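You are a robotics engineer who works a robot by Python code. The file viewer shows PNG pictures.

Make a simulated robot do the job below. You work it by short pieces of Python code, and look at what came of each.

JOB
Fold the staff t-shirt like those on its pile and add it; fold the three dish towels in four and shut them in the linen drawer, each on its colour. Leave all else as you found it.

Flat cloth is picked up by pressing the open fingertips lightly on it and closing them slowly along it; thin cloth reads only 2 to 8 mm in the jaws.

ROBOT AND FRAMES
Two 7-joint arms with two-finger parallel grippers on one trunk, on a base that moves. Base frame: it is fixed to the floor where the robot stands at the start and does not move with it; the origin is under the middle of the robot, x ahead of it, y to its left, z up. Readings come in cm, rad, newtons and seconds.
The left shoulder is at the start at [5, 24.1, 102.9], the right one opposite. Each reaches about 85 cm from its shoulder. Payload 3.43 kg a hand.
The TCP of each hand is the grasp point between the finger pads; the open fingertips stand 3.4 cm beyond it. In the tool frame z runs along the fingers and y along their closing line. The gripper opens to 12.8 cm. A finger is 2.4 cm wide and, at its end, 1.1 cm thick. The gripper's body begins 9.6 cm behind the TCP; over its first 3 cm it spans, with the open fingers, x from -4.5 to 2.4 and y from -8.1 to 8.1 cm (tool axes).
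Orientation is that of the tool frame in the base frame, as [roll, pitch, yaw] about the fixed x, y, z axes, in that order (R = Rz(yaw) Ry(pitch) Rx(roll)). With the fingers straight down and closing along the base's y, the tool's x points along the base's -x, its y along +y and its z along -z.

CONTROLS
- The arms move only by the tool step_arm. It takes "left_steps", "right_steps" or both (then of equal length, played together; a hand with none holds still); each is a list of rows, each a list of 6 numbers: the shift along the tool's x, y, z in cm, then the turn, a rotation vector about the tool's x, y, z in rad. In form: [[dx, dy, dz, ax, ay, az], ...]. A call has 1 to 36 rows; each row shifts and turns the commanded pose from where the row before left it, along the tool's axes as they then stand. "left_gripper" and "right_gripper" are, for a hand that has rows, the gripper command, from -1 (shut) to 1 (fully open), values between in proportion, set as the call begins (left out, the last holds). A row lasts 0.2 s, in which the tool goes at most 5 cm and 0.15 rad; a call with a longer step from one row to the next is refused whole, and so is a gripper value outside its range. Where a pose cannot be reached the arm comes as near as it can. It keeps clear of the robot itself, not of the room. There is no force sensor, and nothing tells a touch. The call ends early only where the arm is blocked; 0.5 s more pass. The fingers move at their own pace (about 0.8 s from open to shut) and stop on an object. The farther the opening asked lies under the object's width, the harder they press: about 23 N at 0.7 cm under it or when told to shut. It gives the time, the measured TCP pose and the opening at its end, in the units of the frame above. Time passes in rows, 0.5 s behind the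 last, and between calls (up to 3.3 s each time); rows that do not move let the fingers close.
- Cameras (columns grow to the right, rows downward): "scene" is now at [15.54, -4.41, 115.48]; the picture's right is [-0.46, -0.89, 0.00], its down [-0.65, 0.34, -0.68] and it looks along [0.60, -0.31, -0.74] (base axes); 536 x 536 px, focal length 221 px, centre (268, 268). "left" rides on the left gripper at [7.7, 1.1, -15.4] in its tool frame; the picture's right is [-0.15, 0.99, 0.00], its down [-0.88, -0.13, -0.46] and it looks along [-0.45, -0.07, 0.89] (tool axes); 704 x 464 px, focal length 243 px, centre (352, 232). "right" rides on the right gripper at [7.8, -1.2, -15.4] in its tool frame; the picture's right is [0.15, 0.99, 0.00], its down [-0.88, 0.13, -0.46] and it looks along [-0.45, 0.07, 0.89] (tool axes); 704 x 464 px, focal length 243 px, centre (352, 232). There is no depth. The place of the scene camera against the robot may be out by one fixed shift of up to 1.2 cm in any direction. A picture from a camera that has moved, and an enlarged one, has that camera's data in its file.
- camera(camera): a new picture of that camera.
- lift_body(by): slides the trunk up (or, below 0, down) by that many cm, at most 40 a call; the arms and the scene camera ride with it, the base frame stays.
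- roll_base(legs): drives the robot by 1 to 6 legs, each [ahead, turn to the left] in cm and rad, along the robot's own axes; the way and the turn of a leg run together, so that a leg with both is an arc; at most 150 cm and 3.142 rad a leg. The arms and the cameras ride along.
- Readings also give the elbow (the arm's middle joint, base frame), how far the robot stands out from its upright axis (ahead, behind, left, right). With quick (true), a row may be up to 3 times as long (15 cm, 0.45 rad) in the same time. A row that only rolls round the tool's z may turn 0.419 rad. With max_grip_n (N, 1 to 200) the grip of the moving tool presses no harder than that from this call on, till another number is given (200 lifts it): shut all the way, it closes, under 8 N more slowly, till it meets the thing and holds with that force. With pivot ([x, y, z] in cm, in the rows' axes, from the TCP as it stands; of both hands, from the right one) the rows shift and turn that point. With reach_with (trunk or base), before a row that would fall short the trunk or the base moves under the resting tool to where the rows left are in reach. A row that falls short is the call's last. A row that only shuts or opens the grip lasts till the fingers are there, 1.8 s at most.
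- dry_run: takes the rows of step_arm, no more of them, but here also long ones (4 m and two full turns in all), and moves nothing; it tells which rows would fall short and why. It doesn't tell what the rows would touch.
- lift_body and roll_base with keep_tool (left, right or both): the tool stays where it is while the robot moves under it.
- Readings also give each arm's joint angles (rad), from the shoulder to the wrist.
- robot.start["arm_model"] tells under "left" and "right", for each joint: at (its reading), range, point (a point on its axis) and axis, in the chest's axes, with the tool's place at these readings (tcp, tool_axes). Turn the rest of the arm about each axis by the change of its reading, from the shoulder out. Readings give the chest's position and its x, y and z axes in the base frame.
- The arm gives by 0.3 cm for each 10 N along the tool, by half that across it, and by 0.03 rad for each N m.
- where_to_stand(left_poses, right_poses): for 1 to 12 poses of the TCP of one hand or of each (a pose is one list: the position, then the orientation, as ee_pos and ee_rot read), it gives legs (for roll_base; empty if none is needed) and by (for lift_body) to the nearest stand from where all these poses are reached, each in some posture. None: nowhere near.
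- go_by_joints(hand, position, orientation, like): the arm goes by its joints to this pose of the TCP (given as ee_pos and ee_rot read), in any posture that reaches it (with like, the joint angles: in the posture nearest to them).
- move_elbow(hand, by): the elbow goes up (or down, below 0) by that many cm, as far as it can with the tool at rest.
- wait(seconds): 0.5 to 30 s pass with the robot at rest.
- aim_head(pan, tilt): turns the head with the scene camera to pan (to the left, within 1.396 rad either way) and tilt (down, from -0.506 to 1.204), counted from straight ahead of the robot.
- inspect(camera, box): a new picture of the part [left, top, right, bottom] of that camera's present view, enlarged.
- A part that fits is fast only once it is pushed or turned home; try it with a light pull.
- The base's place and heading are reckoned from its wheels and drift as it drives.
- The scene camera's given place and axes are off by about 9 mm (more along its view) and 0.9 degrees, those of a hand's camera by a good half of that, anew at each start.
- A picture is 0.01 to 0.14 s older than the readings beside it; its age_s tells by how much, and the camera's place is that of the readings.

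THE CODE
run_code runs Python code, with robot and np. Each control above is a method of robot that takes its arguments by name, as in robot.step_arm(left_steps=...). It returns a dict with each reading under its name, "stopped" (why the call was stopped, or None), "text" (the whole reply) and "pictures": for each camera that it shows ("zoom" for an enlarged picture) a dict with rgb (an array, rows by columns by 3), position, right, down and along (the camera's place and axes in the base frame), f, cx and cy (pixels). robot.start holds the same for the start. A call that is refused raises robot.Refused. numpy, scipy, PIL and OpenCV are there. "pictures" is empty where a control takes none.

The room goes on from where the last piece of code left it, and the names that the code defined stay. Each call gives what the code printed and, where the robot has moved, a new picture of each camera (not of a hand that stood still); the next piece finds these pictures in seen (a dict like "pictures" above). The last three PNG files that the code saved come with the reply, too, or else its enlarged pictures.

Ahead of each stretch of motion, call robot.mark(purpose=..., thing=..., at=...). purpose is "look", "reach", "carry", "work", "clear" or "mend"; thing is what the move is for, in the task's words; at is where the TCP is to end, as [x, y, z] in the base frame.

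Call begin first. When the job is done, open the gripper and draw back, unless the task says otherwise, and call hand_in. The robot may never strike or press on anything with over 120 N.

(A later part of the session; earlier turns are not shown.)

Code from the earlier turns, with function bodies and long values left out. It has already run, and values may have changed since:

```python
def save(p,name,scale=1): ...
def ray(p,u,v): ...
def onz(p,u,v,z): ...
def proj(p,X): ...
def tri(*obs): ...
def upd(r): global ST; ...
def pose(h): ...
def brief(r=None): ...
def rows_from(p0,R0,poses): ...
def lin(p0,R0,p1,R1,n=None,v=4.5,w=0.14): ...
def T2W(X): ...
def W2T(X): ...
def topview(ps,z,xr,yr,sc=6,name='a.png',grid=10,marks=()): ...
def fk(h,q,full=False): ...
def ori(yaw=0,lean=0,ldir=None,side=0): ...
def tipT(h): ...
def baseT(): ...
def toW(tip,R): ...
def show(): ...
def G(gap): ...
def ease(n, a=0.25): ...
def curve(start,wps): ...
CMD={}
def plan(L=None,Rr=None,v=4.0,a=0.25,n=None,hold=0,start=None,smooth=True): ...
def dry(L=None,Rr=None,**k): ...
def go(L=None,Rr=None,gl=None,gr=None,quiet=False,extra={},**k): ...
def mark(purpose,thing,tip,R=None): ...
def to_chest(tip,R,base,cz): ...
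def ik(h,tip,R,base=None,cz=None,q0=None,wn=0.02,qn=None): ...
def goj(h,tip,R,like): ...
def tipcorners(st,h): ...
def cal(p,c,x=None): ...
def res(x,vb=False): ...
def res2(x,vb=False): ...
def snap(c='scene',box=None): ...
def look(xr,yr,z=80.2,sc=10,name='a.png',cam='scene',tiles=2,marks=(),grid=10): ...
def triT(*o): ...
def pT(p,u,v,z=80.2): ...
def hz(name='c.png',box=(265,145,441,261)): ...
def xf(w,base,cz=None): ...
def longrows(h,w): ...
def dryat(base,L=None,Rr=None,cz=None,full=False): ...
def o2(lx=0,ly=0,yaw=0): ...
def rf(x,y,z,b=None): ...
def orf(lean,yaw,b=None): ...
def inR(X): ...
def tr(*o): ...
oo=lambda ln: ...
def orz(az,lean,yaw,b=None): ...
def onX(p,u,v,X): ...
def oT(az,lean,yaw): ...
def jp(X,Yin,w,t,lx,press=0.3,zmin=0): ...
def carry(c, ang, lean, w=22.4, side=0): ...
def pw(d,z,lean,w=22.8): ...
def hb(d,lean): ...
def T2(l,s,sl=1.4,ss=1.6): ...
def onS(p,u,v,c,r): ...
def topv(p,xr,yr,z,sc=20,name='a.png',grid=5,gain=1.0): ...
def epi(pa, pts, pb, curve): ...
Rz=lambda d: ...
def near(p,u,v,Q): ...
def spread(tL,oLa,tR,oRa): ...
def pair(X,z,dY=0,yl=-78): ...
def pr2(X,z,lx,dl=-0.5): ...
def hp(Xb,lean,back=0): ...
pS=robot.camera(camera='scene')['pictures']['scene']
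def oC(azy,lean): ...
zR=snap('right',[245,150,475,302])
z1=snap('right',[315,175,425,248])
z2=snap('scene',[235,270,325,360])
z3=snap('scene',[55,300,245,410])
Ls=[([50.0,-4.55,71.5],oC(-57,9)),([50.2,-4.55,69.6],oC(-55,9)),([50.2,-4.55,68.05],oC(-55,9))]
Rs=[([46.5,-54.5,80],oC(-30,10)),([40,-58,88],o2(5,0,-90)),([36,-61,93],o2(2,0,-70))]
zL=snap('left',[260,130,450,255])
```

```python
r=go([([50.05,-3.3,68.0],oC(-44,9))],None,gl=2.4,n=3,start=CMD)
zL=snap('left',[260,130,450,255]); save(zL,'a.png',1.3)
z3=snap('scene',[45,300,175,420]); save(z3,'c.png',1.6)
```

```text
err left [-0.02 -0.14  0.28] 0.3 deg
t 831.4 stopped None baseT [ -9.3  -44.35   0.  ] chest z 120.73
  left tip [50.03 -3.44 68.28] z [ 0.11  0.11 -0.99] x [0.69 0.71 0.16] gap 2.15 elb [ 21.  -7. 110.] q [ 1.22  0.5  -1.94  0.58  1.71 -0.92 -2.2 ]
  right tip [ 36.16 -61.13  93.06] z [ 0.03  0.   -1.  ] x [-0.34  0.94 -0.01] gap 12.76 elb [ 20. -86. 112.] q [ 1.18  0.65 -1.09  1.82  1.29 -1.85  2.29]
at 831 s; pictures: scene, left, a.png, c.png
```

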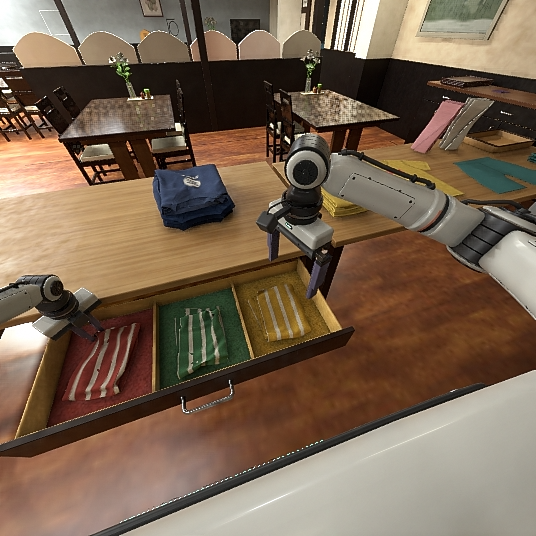

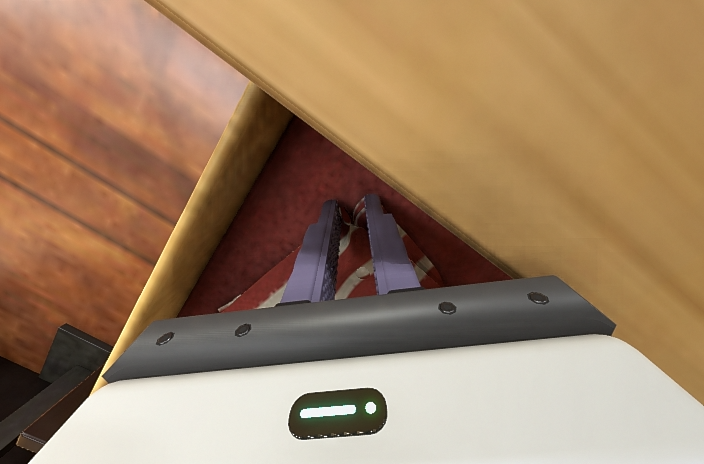

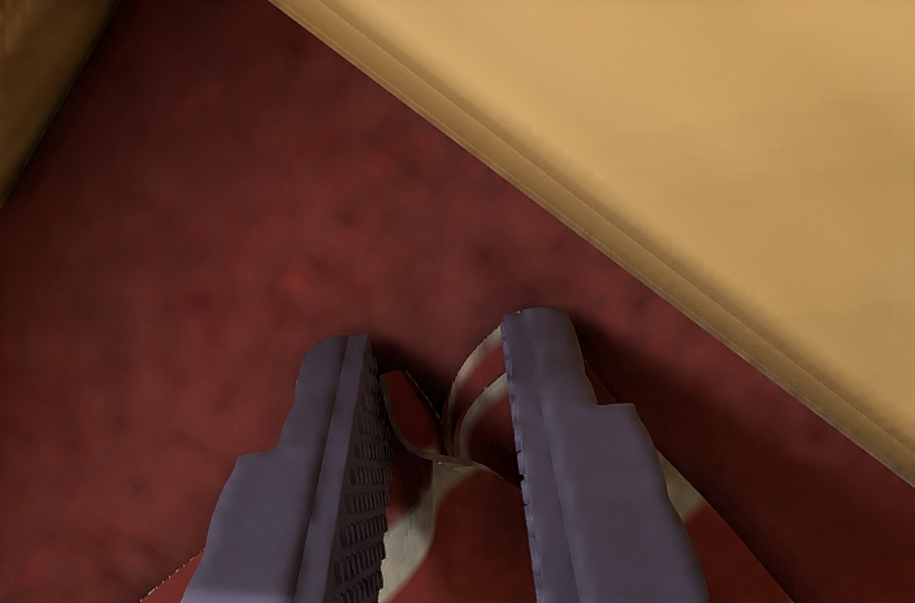

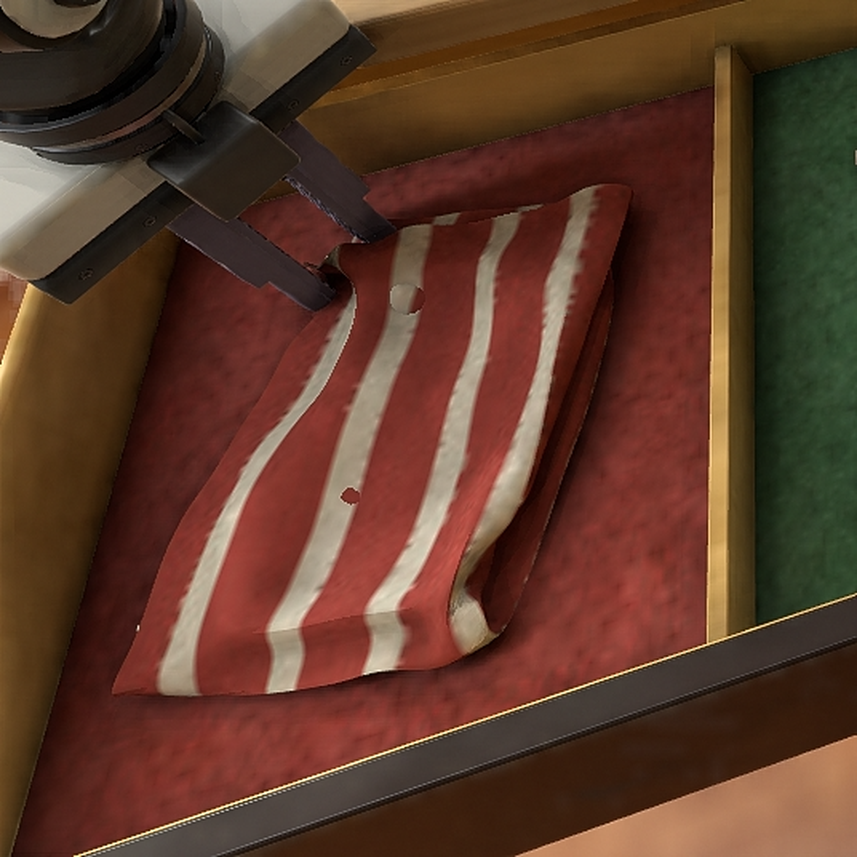

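```python
mark('clear','red dish towel',[45,-6,77],oC(-30,10))
r=go([([50.05,-3.3,71],oC(-44,9)),([48.5,-4.2,74.5],oC(-38,10)),([44,-7,77.5],oC(-25,10))],None,start=CMD)
zL=snap('left',[220,90,500,275]); save(zL,'a.png',1.3)
topv(zL,(40,56),(-16,4),68.8,sc=45,name='b.png',grid=2,gain=1.5)
z3=snap('scene',[45,300,175,420]); save(z3,'c.png',1.6)
```

```text
err left [ 0.07 -0.08  0.  ] 0.3 deg
t 832.8 stopped None baseT [ -9.3  -44.35   0.  ] chest z 120.8
  left tip [44.07 -7.08 77.5 ] z [ 0.07  0.16 -0.98] x [0.41 0.89 0.18] gap 2.44 elb [ 19.  -0. 119.] q [ 1.56  0.76 -2.13  1.33  1.51 -1.05 -1.37]
  right tip [ 36.16 -61.04  93.03] z [ 0.03  0.   -1.  ] x [-0.34  0.94 -0.01] gap 12.76 elb [ 20. -86. 112.] q [ 1.18  0.65 -1.1   1.82  1.29 -1.84  2.29]
at 833 s; pictures: scene, left, a.png, b.png, c.png
```

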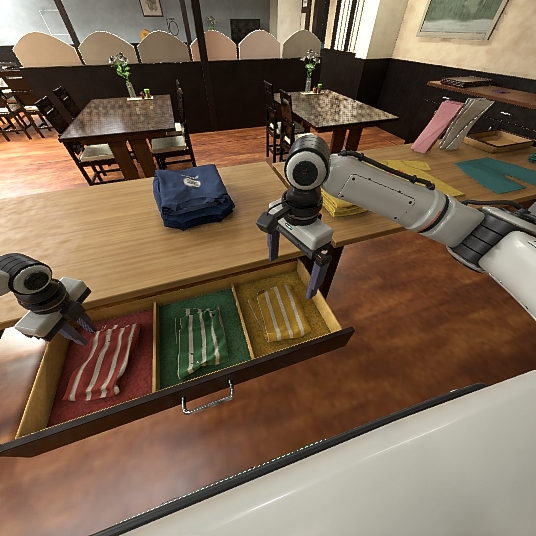

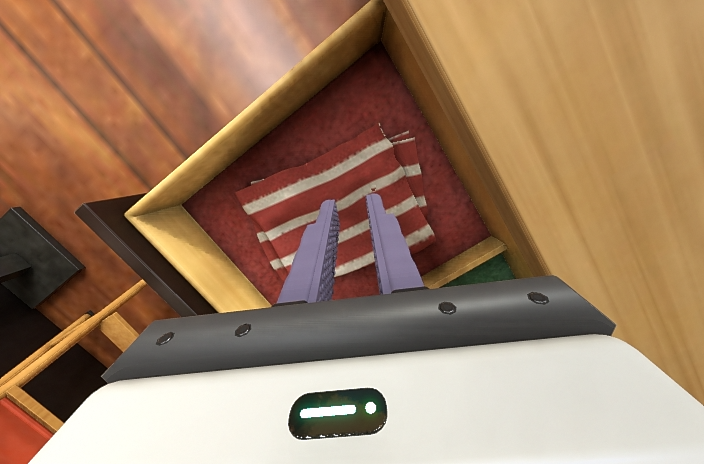

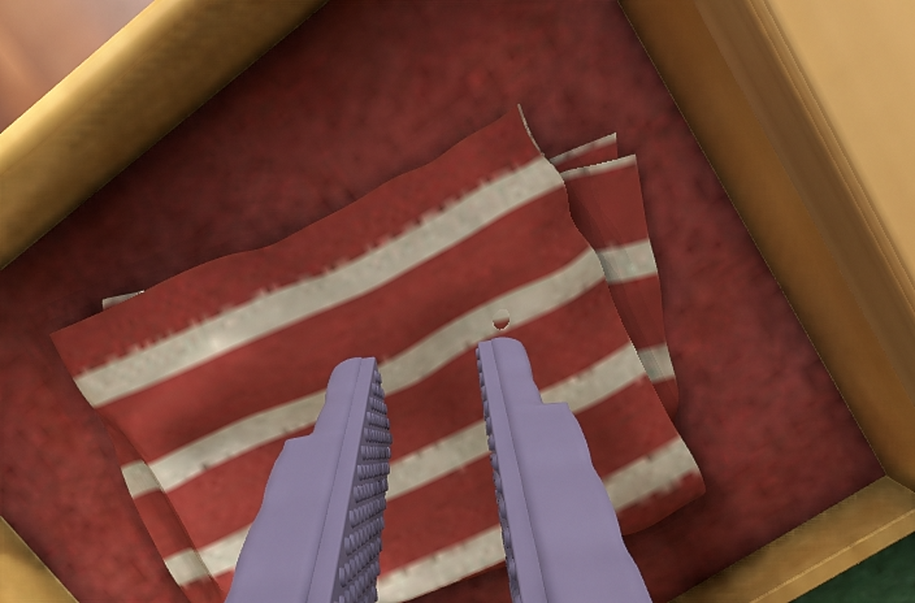

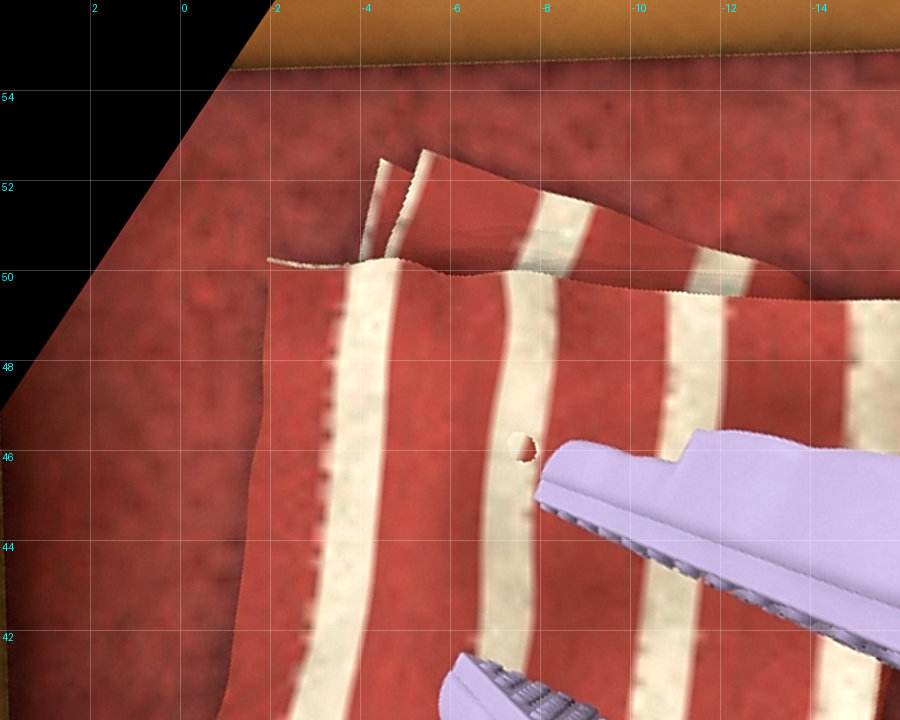

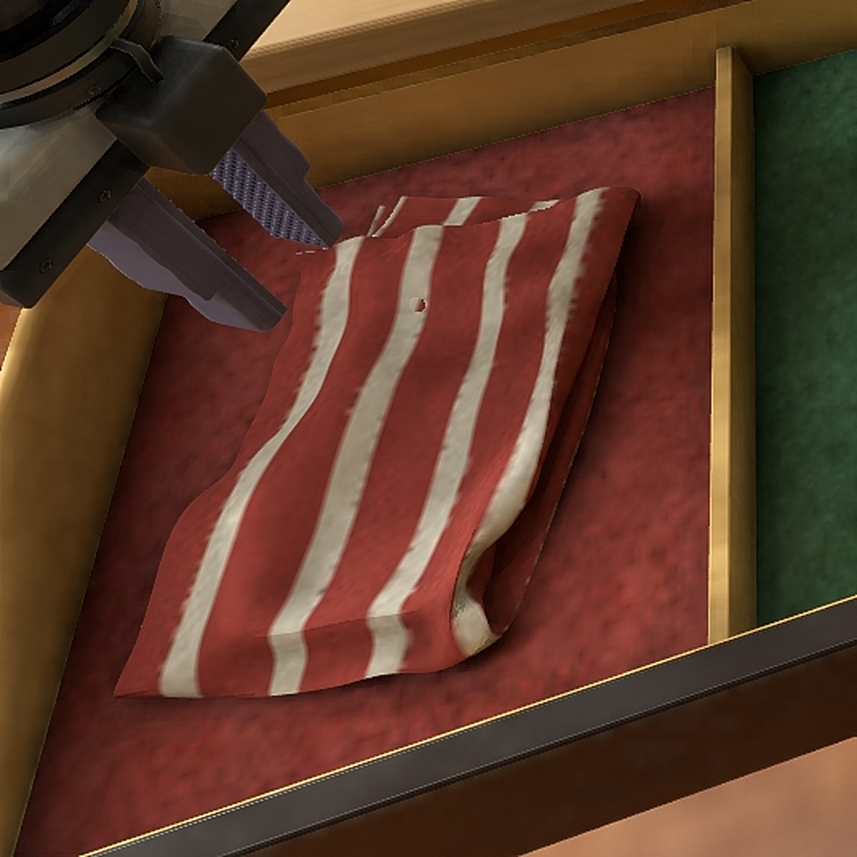

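```python
pre=hp(20.3,8,1.8); print(pre[0])
Ls=[([38,-12,84],oC(-12,6)),([21,-27,85],Rz(2)*o2(3,0,-90)),([16.8,-34.5,77],Rz(2)*o2(6,0,-90)),pre]
Rs=[([33,-64,96],o2(1,0,-55)),([30,-66.5,99],o2(0,0,-35)),([28.5,-67.6,100.5],o2(0,0,-24)),([28,-68,101],o2(0,0,-20))]
ok=dry(Ls,Rs,start=CMD)
if ok:
    mark('reach','linen drawer handle',pre[0],pre[1])
    r=go(Ls,Rs,gl=0,start=CMD)
```

```text
[np.float64(17.09248296306361), np.float64(-35.6), 69.3]
16 rows: every row is in reach
 err left [-0.09  0.02 -0.05] 0.3 deg
 err right [ 0.21 -0.06  0.03] 0.3 deg
t 836.5 stopped None baseT [ -9.3  -44.35   0.  ] chest z 120.59
  left tip [ 17.   -35.58  69.25] z [ 0.14  0.01 -0.99] x [-0.04  1.    0.  ] gap 0.0 elb [ 23. -11. 110.] q [ 1.25  0.34 -2.22  2.08  0.74 -1.19  0.52]
  right tip [ 28.21 -68.06 101.03] z [ 0. -0. -1.] x [-0.94  0.35 -0.  ] gap 12.76 elb [ 14. -93. 120.] q [ 1.5   0.99 -1.23  2.11  1.68 -1.84  1.48]
at 836 s; pictures: scene, right, left
```

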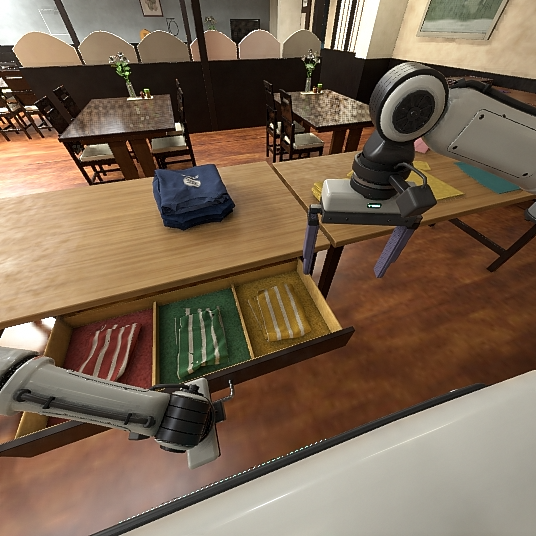

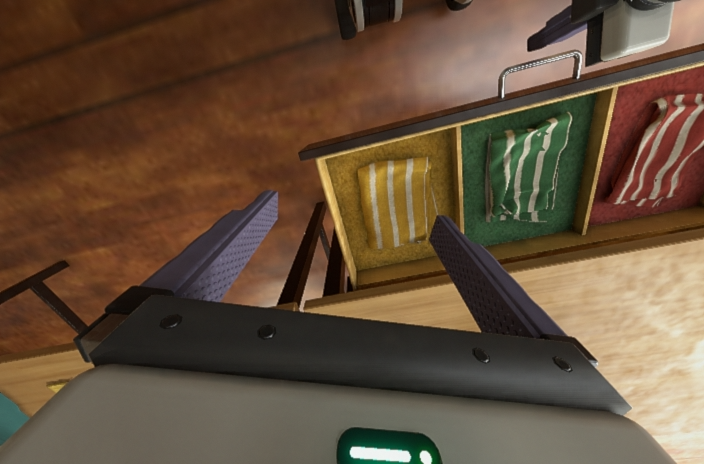

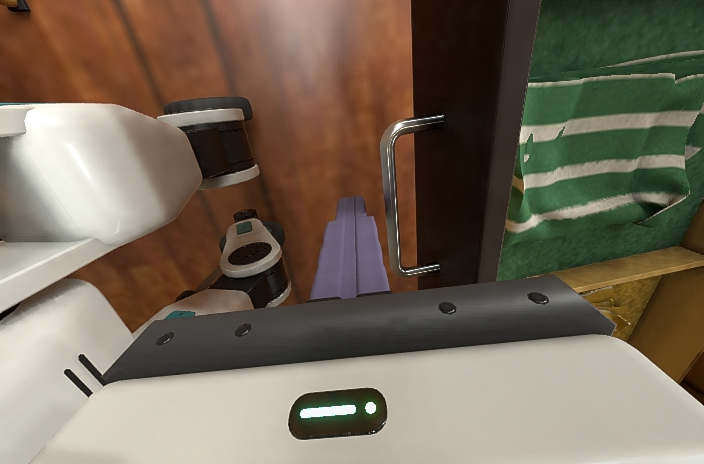

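```python
push=[hp(24,9),hp(38,17),hp(51,25)]
ok=dry(push+[hp(54.3,25)],None,start=CMD)
if ok:
    mark('work','linen drawer: shut it',hp(53.2,25)[0],hp(53.2,25)[1])
    r=go(push,None,v=12,start=CMD)
    z3=snap('scene',[60,220,360,400]); save(z3,'c.png',1.8)
```

```text
11 rows: every row is in reach
 err left [-0.15 -0.22 -0.24] 0.7 deg
t 838.6 stopped None baseT [ -9.3  -44.35   0.  ] chest z 120.7
  left tip [ 50.   -34.74  69.06] z [ 0.41  0.01 -0.91] x [-0.03  1.   -0.  ] gap 0.0 elb [ 25. -16. 112.] q [ 1.31  0.2  -2.13  1.15  1.03 -0.77 -0.15]
  right tip [ 28.21 -68.06 101.07] z [ 0. -0. -1.] x [-0.94  0.35 -0.  ] gap 12.76 elb [ 14. -93. 120.] q [ 1.5   0.99 -1.23  2.11  1.68 -1.83  1.48]
at 839 s; pictures: scene, left, c.png
```

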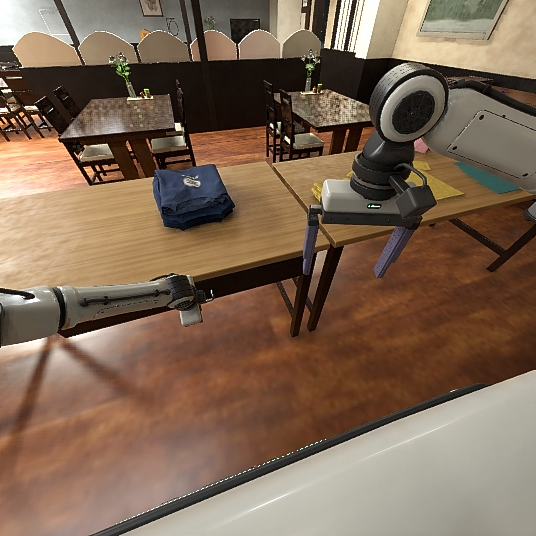

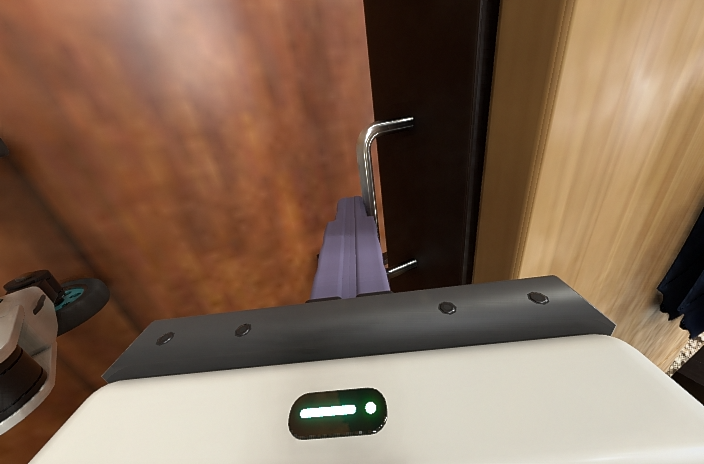

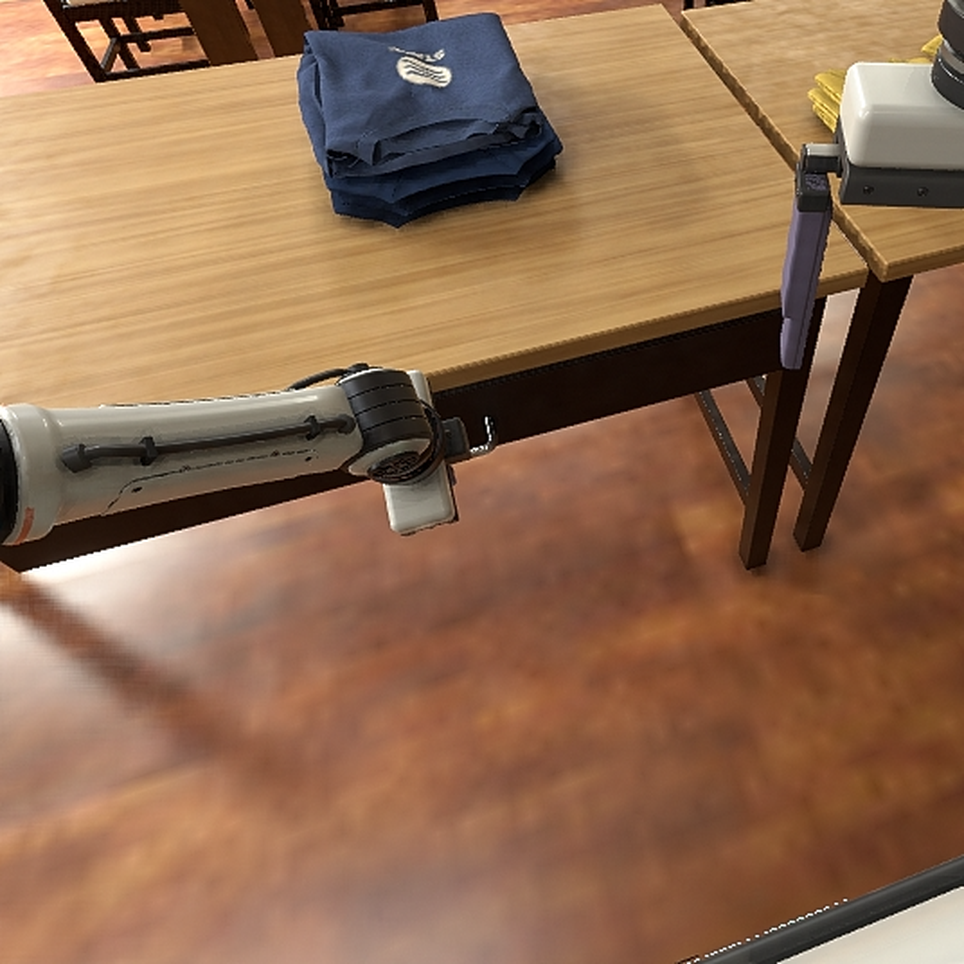

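```python
r=go([hp(54.0,25)],None,v=4,n=4,start=CMD)
z3=snap('scene',[60,220,360,400]); save(z3,'c.png',1.8)
```

```text
err left [-1.44 -0.24 -0.23] 1.4 deg
t 839.7 stopped None baseT [ -9.34 -44.34   0.  ] chest z 120.82
  left tip [ 51.71 -34.66  69.07] z [ 0.4   0.01 -0.92] x [-0.03  1.   -0.  ] gap 0.0 elb [ 24. -17. 111.] q [ 1.28  0.15 -2.09  1.01  1.13 -0.76 -0.3 ]
  right tip [ 27.83 -68.07 101.2 ] z [ 0.01 -0.   -1.  ] x [-0.94  0.35 -0.01] gap 12.76 elb [ 14. -93. 120.] q [ 1.49  0.99 -1.23  2.11  1.68 -1.83  1.48]
at 840 s; pictures: scene, left, c.png
```

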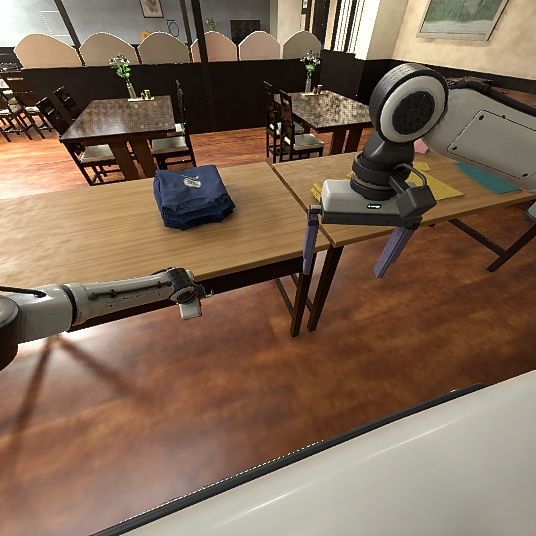

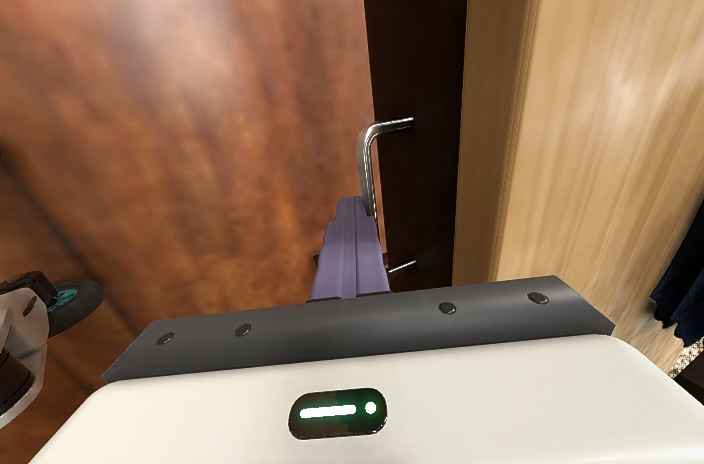

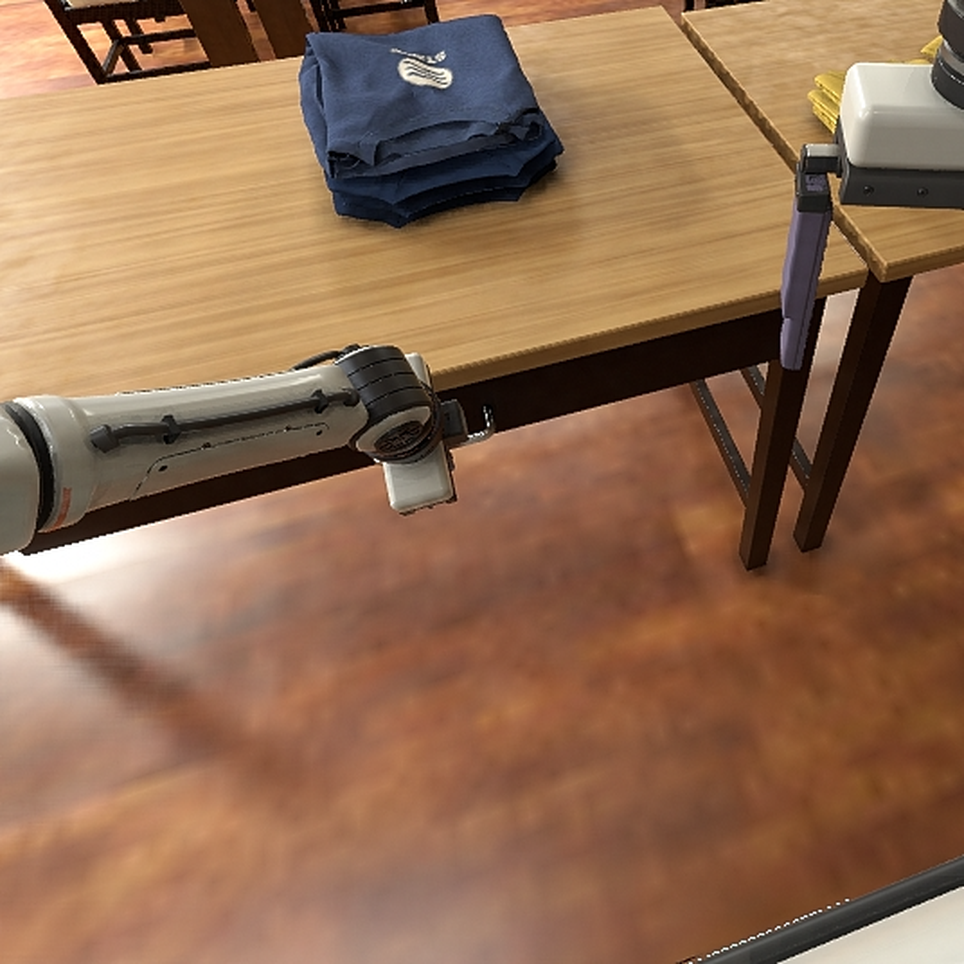

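```python
L1=[([41,-33.5,72],Rz(2)*o2(20,0,-88))]
L2=[([34,-26,86],o2(8,0,-55)),([29,-18,100],o2(0,0,-5))]
print(dry(L1+L2,None,start=CMD))
mark('clear','linen drawer',[29,-18,100],o2(0,0,-5))
r=go(L1,None,start=CMD,quiet=True)
r=go(L2,None,gl=12.8,gr=None,start=CMD)
z3=snap('scene',[20,130,380,400]); save(z3,'c.png',2.0)
```

```text
17 rows: every row is in reach
True
 err left [ 0.01 -0.02  0.05] 0.3 deg
t 843.8 stopped None baseT [ -9.3  -44.35   0.  ] chest z 120.8
  left tip [ 29.01 -18.02 100.05] z [-0.    0.01 -1.  ] x [-1.    0.09  0.  ] gap 12.8 elb [ 11.   6. 128.] q [ 2.02  1.04 -1.89  2.07  1.8  -1.54  0.9 ]
  right tip [ 28.13 -68.04 101.03] z [ 0. -0. -1.] x [-0.94  0.35 -0.  ] gap 12.76 elb [ 14. -93. 120.] q [ 1.5   0.99 -1.23  2.11  1.68 -1.84  1.48]
at 844 s; pictures: scene, left, c.png
```

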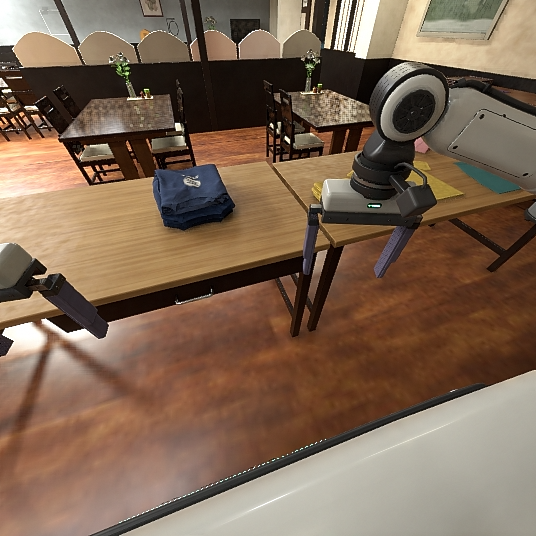

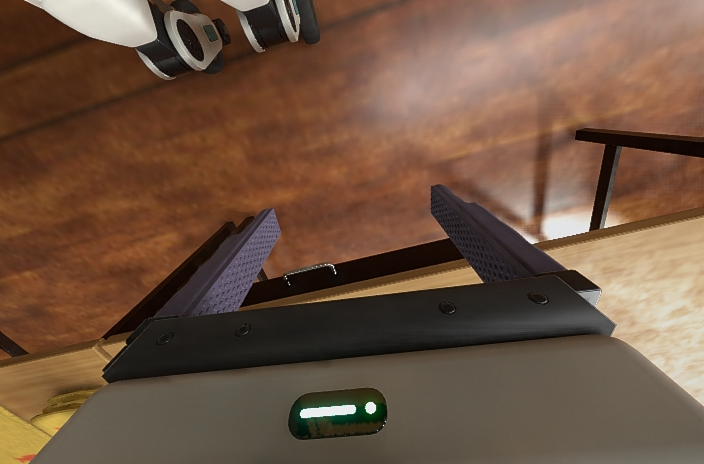

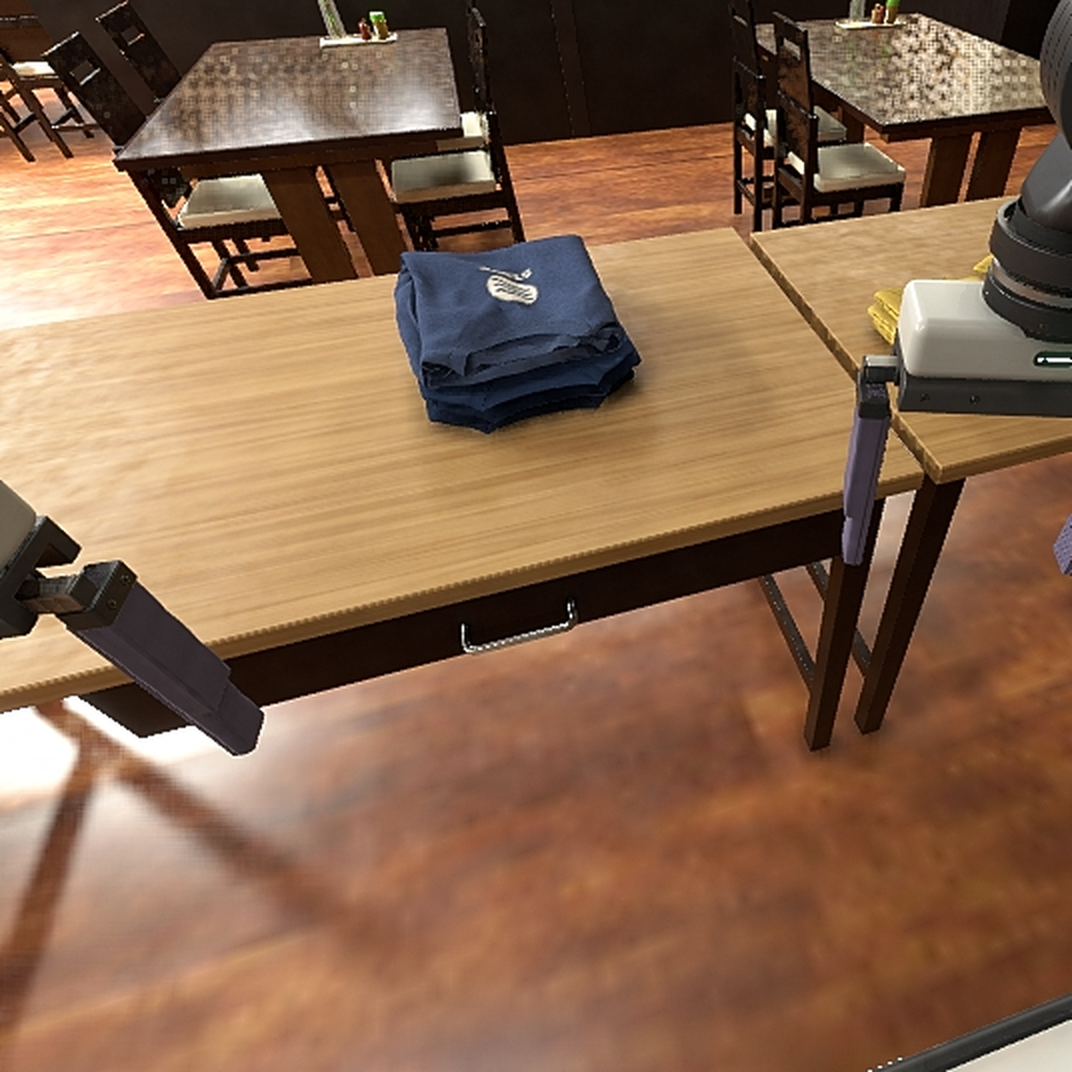

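```python
z=snap('scene',[160,270,240,330]); save(z,'a.png',1.5)
print(pT(z3,520/2,638/2,71.5))
print(pT(pS,378/1.8,728/1.8,71.5))
z=snap('scene',[140,150,250,240]); save(z,'b.png',1.6)
```

```text
[ 52.81 -34.31  71.5 ]
[ 20.41 -36.62  71.5 ]
at 844 s; pictures: a.png, b.png
```

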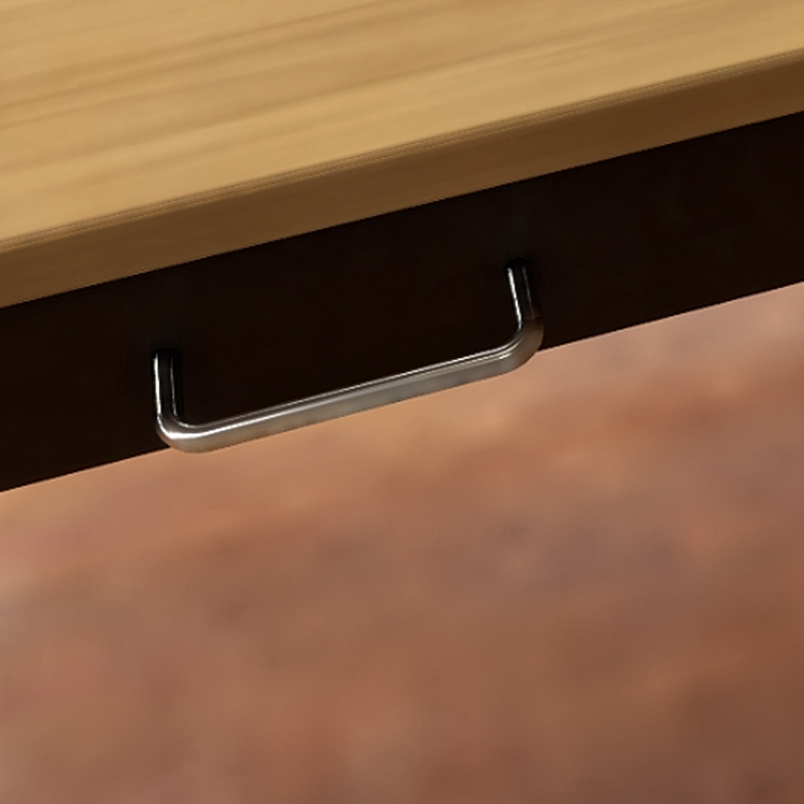

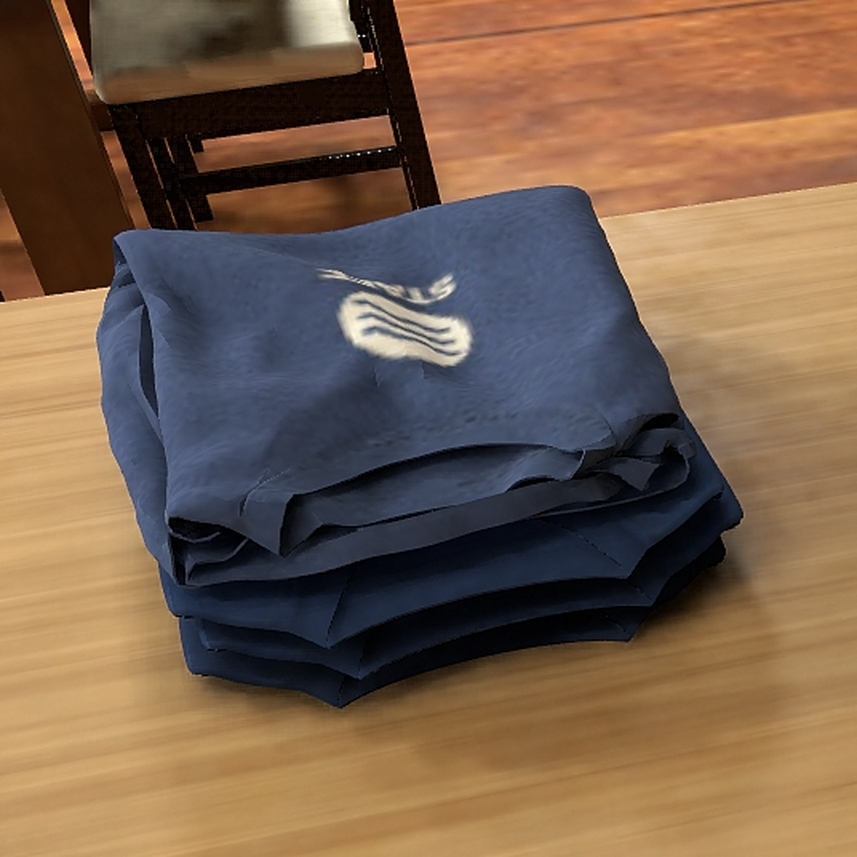

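Request:
hand_in()

```text
Handed in.
```

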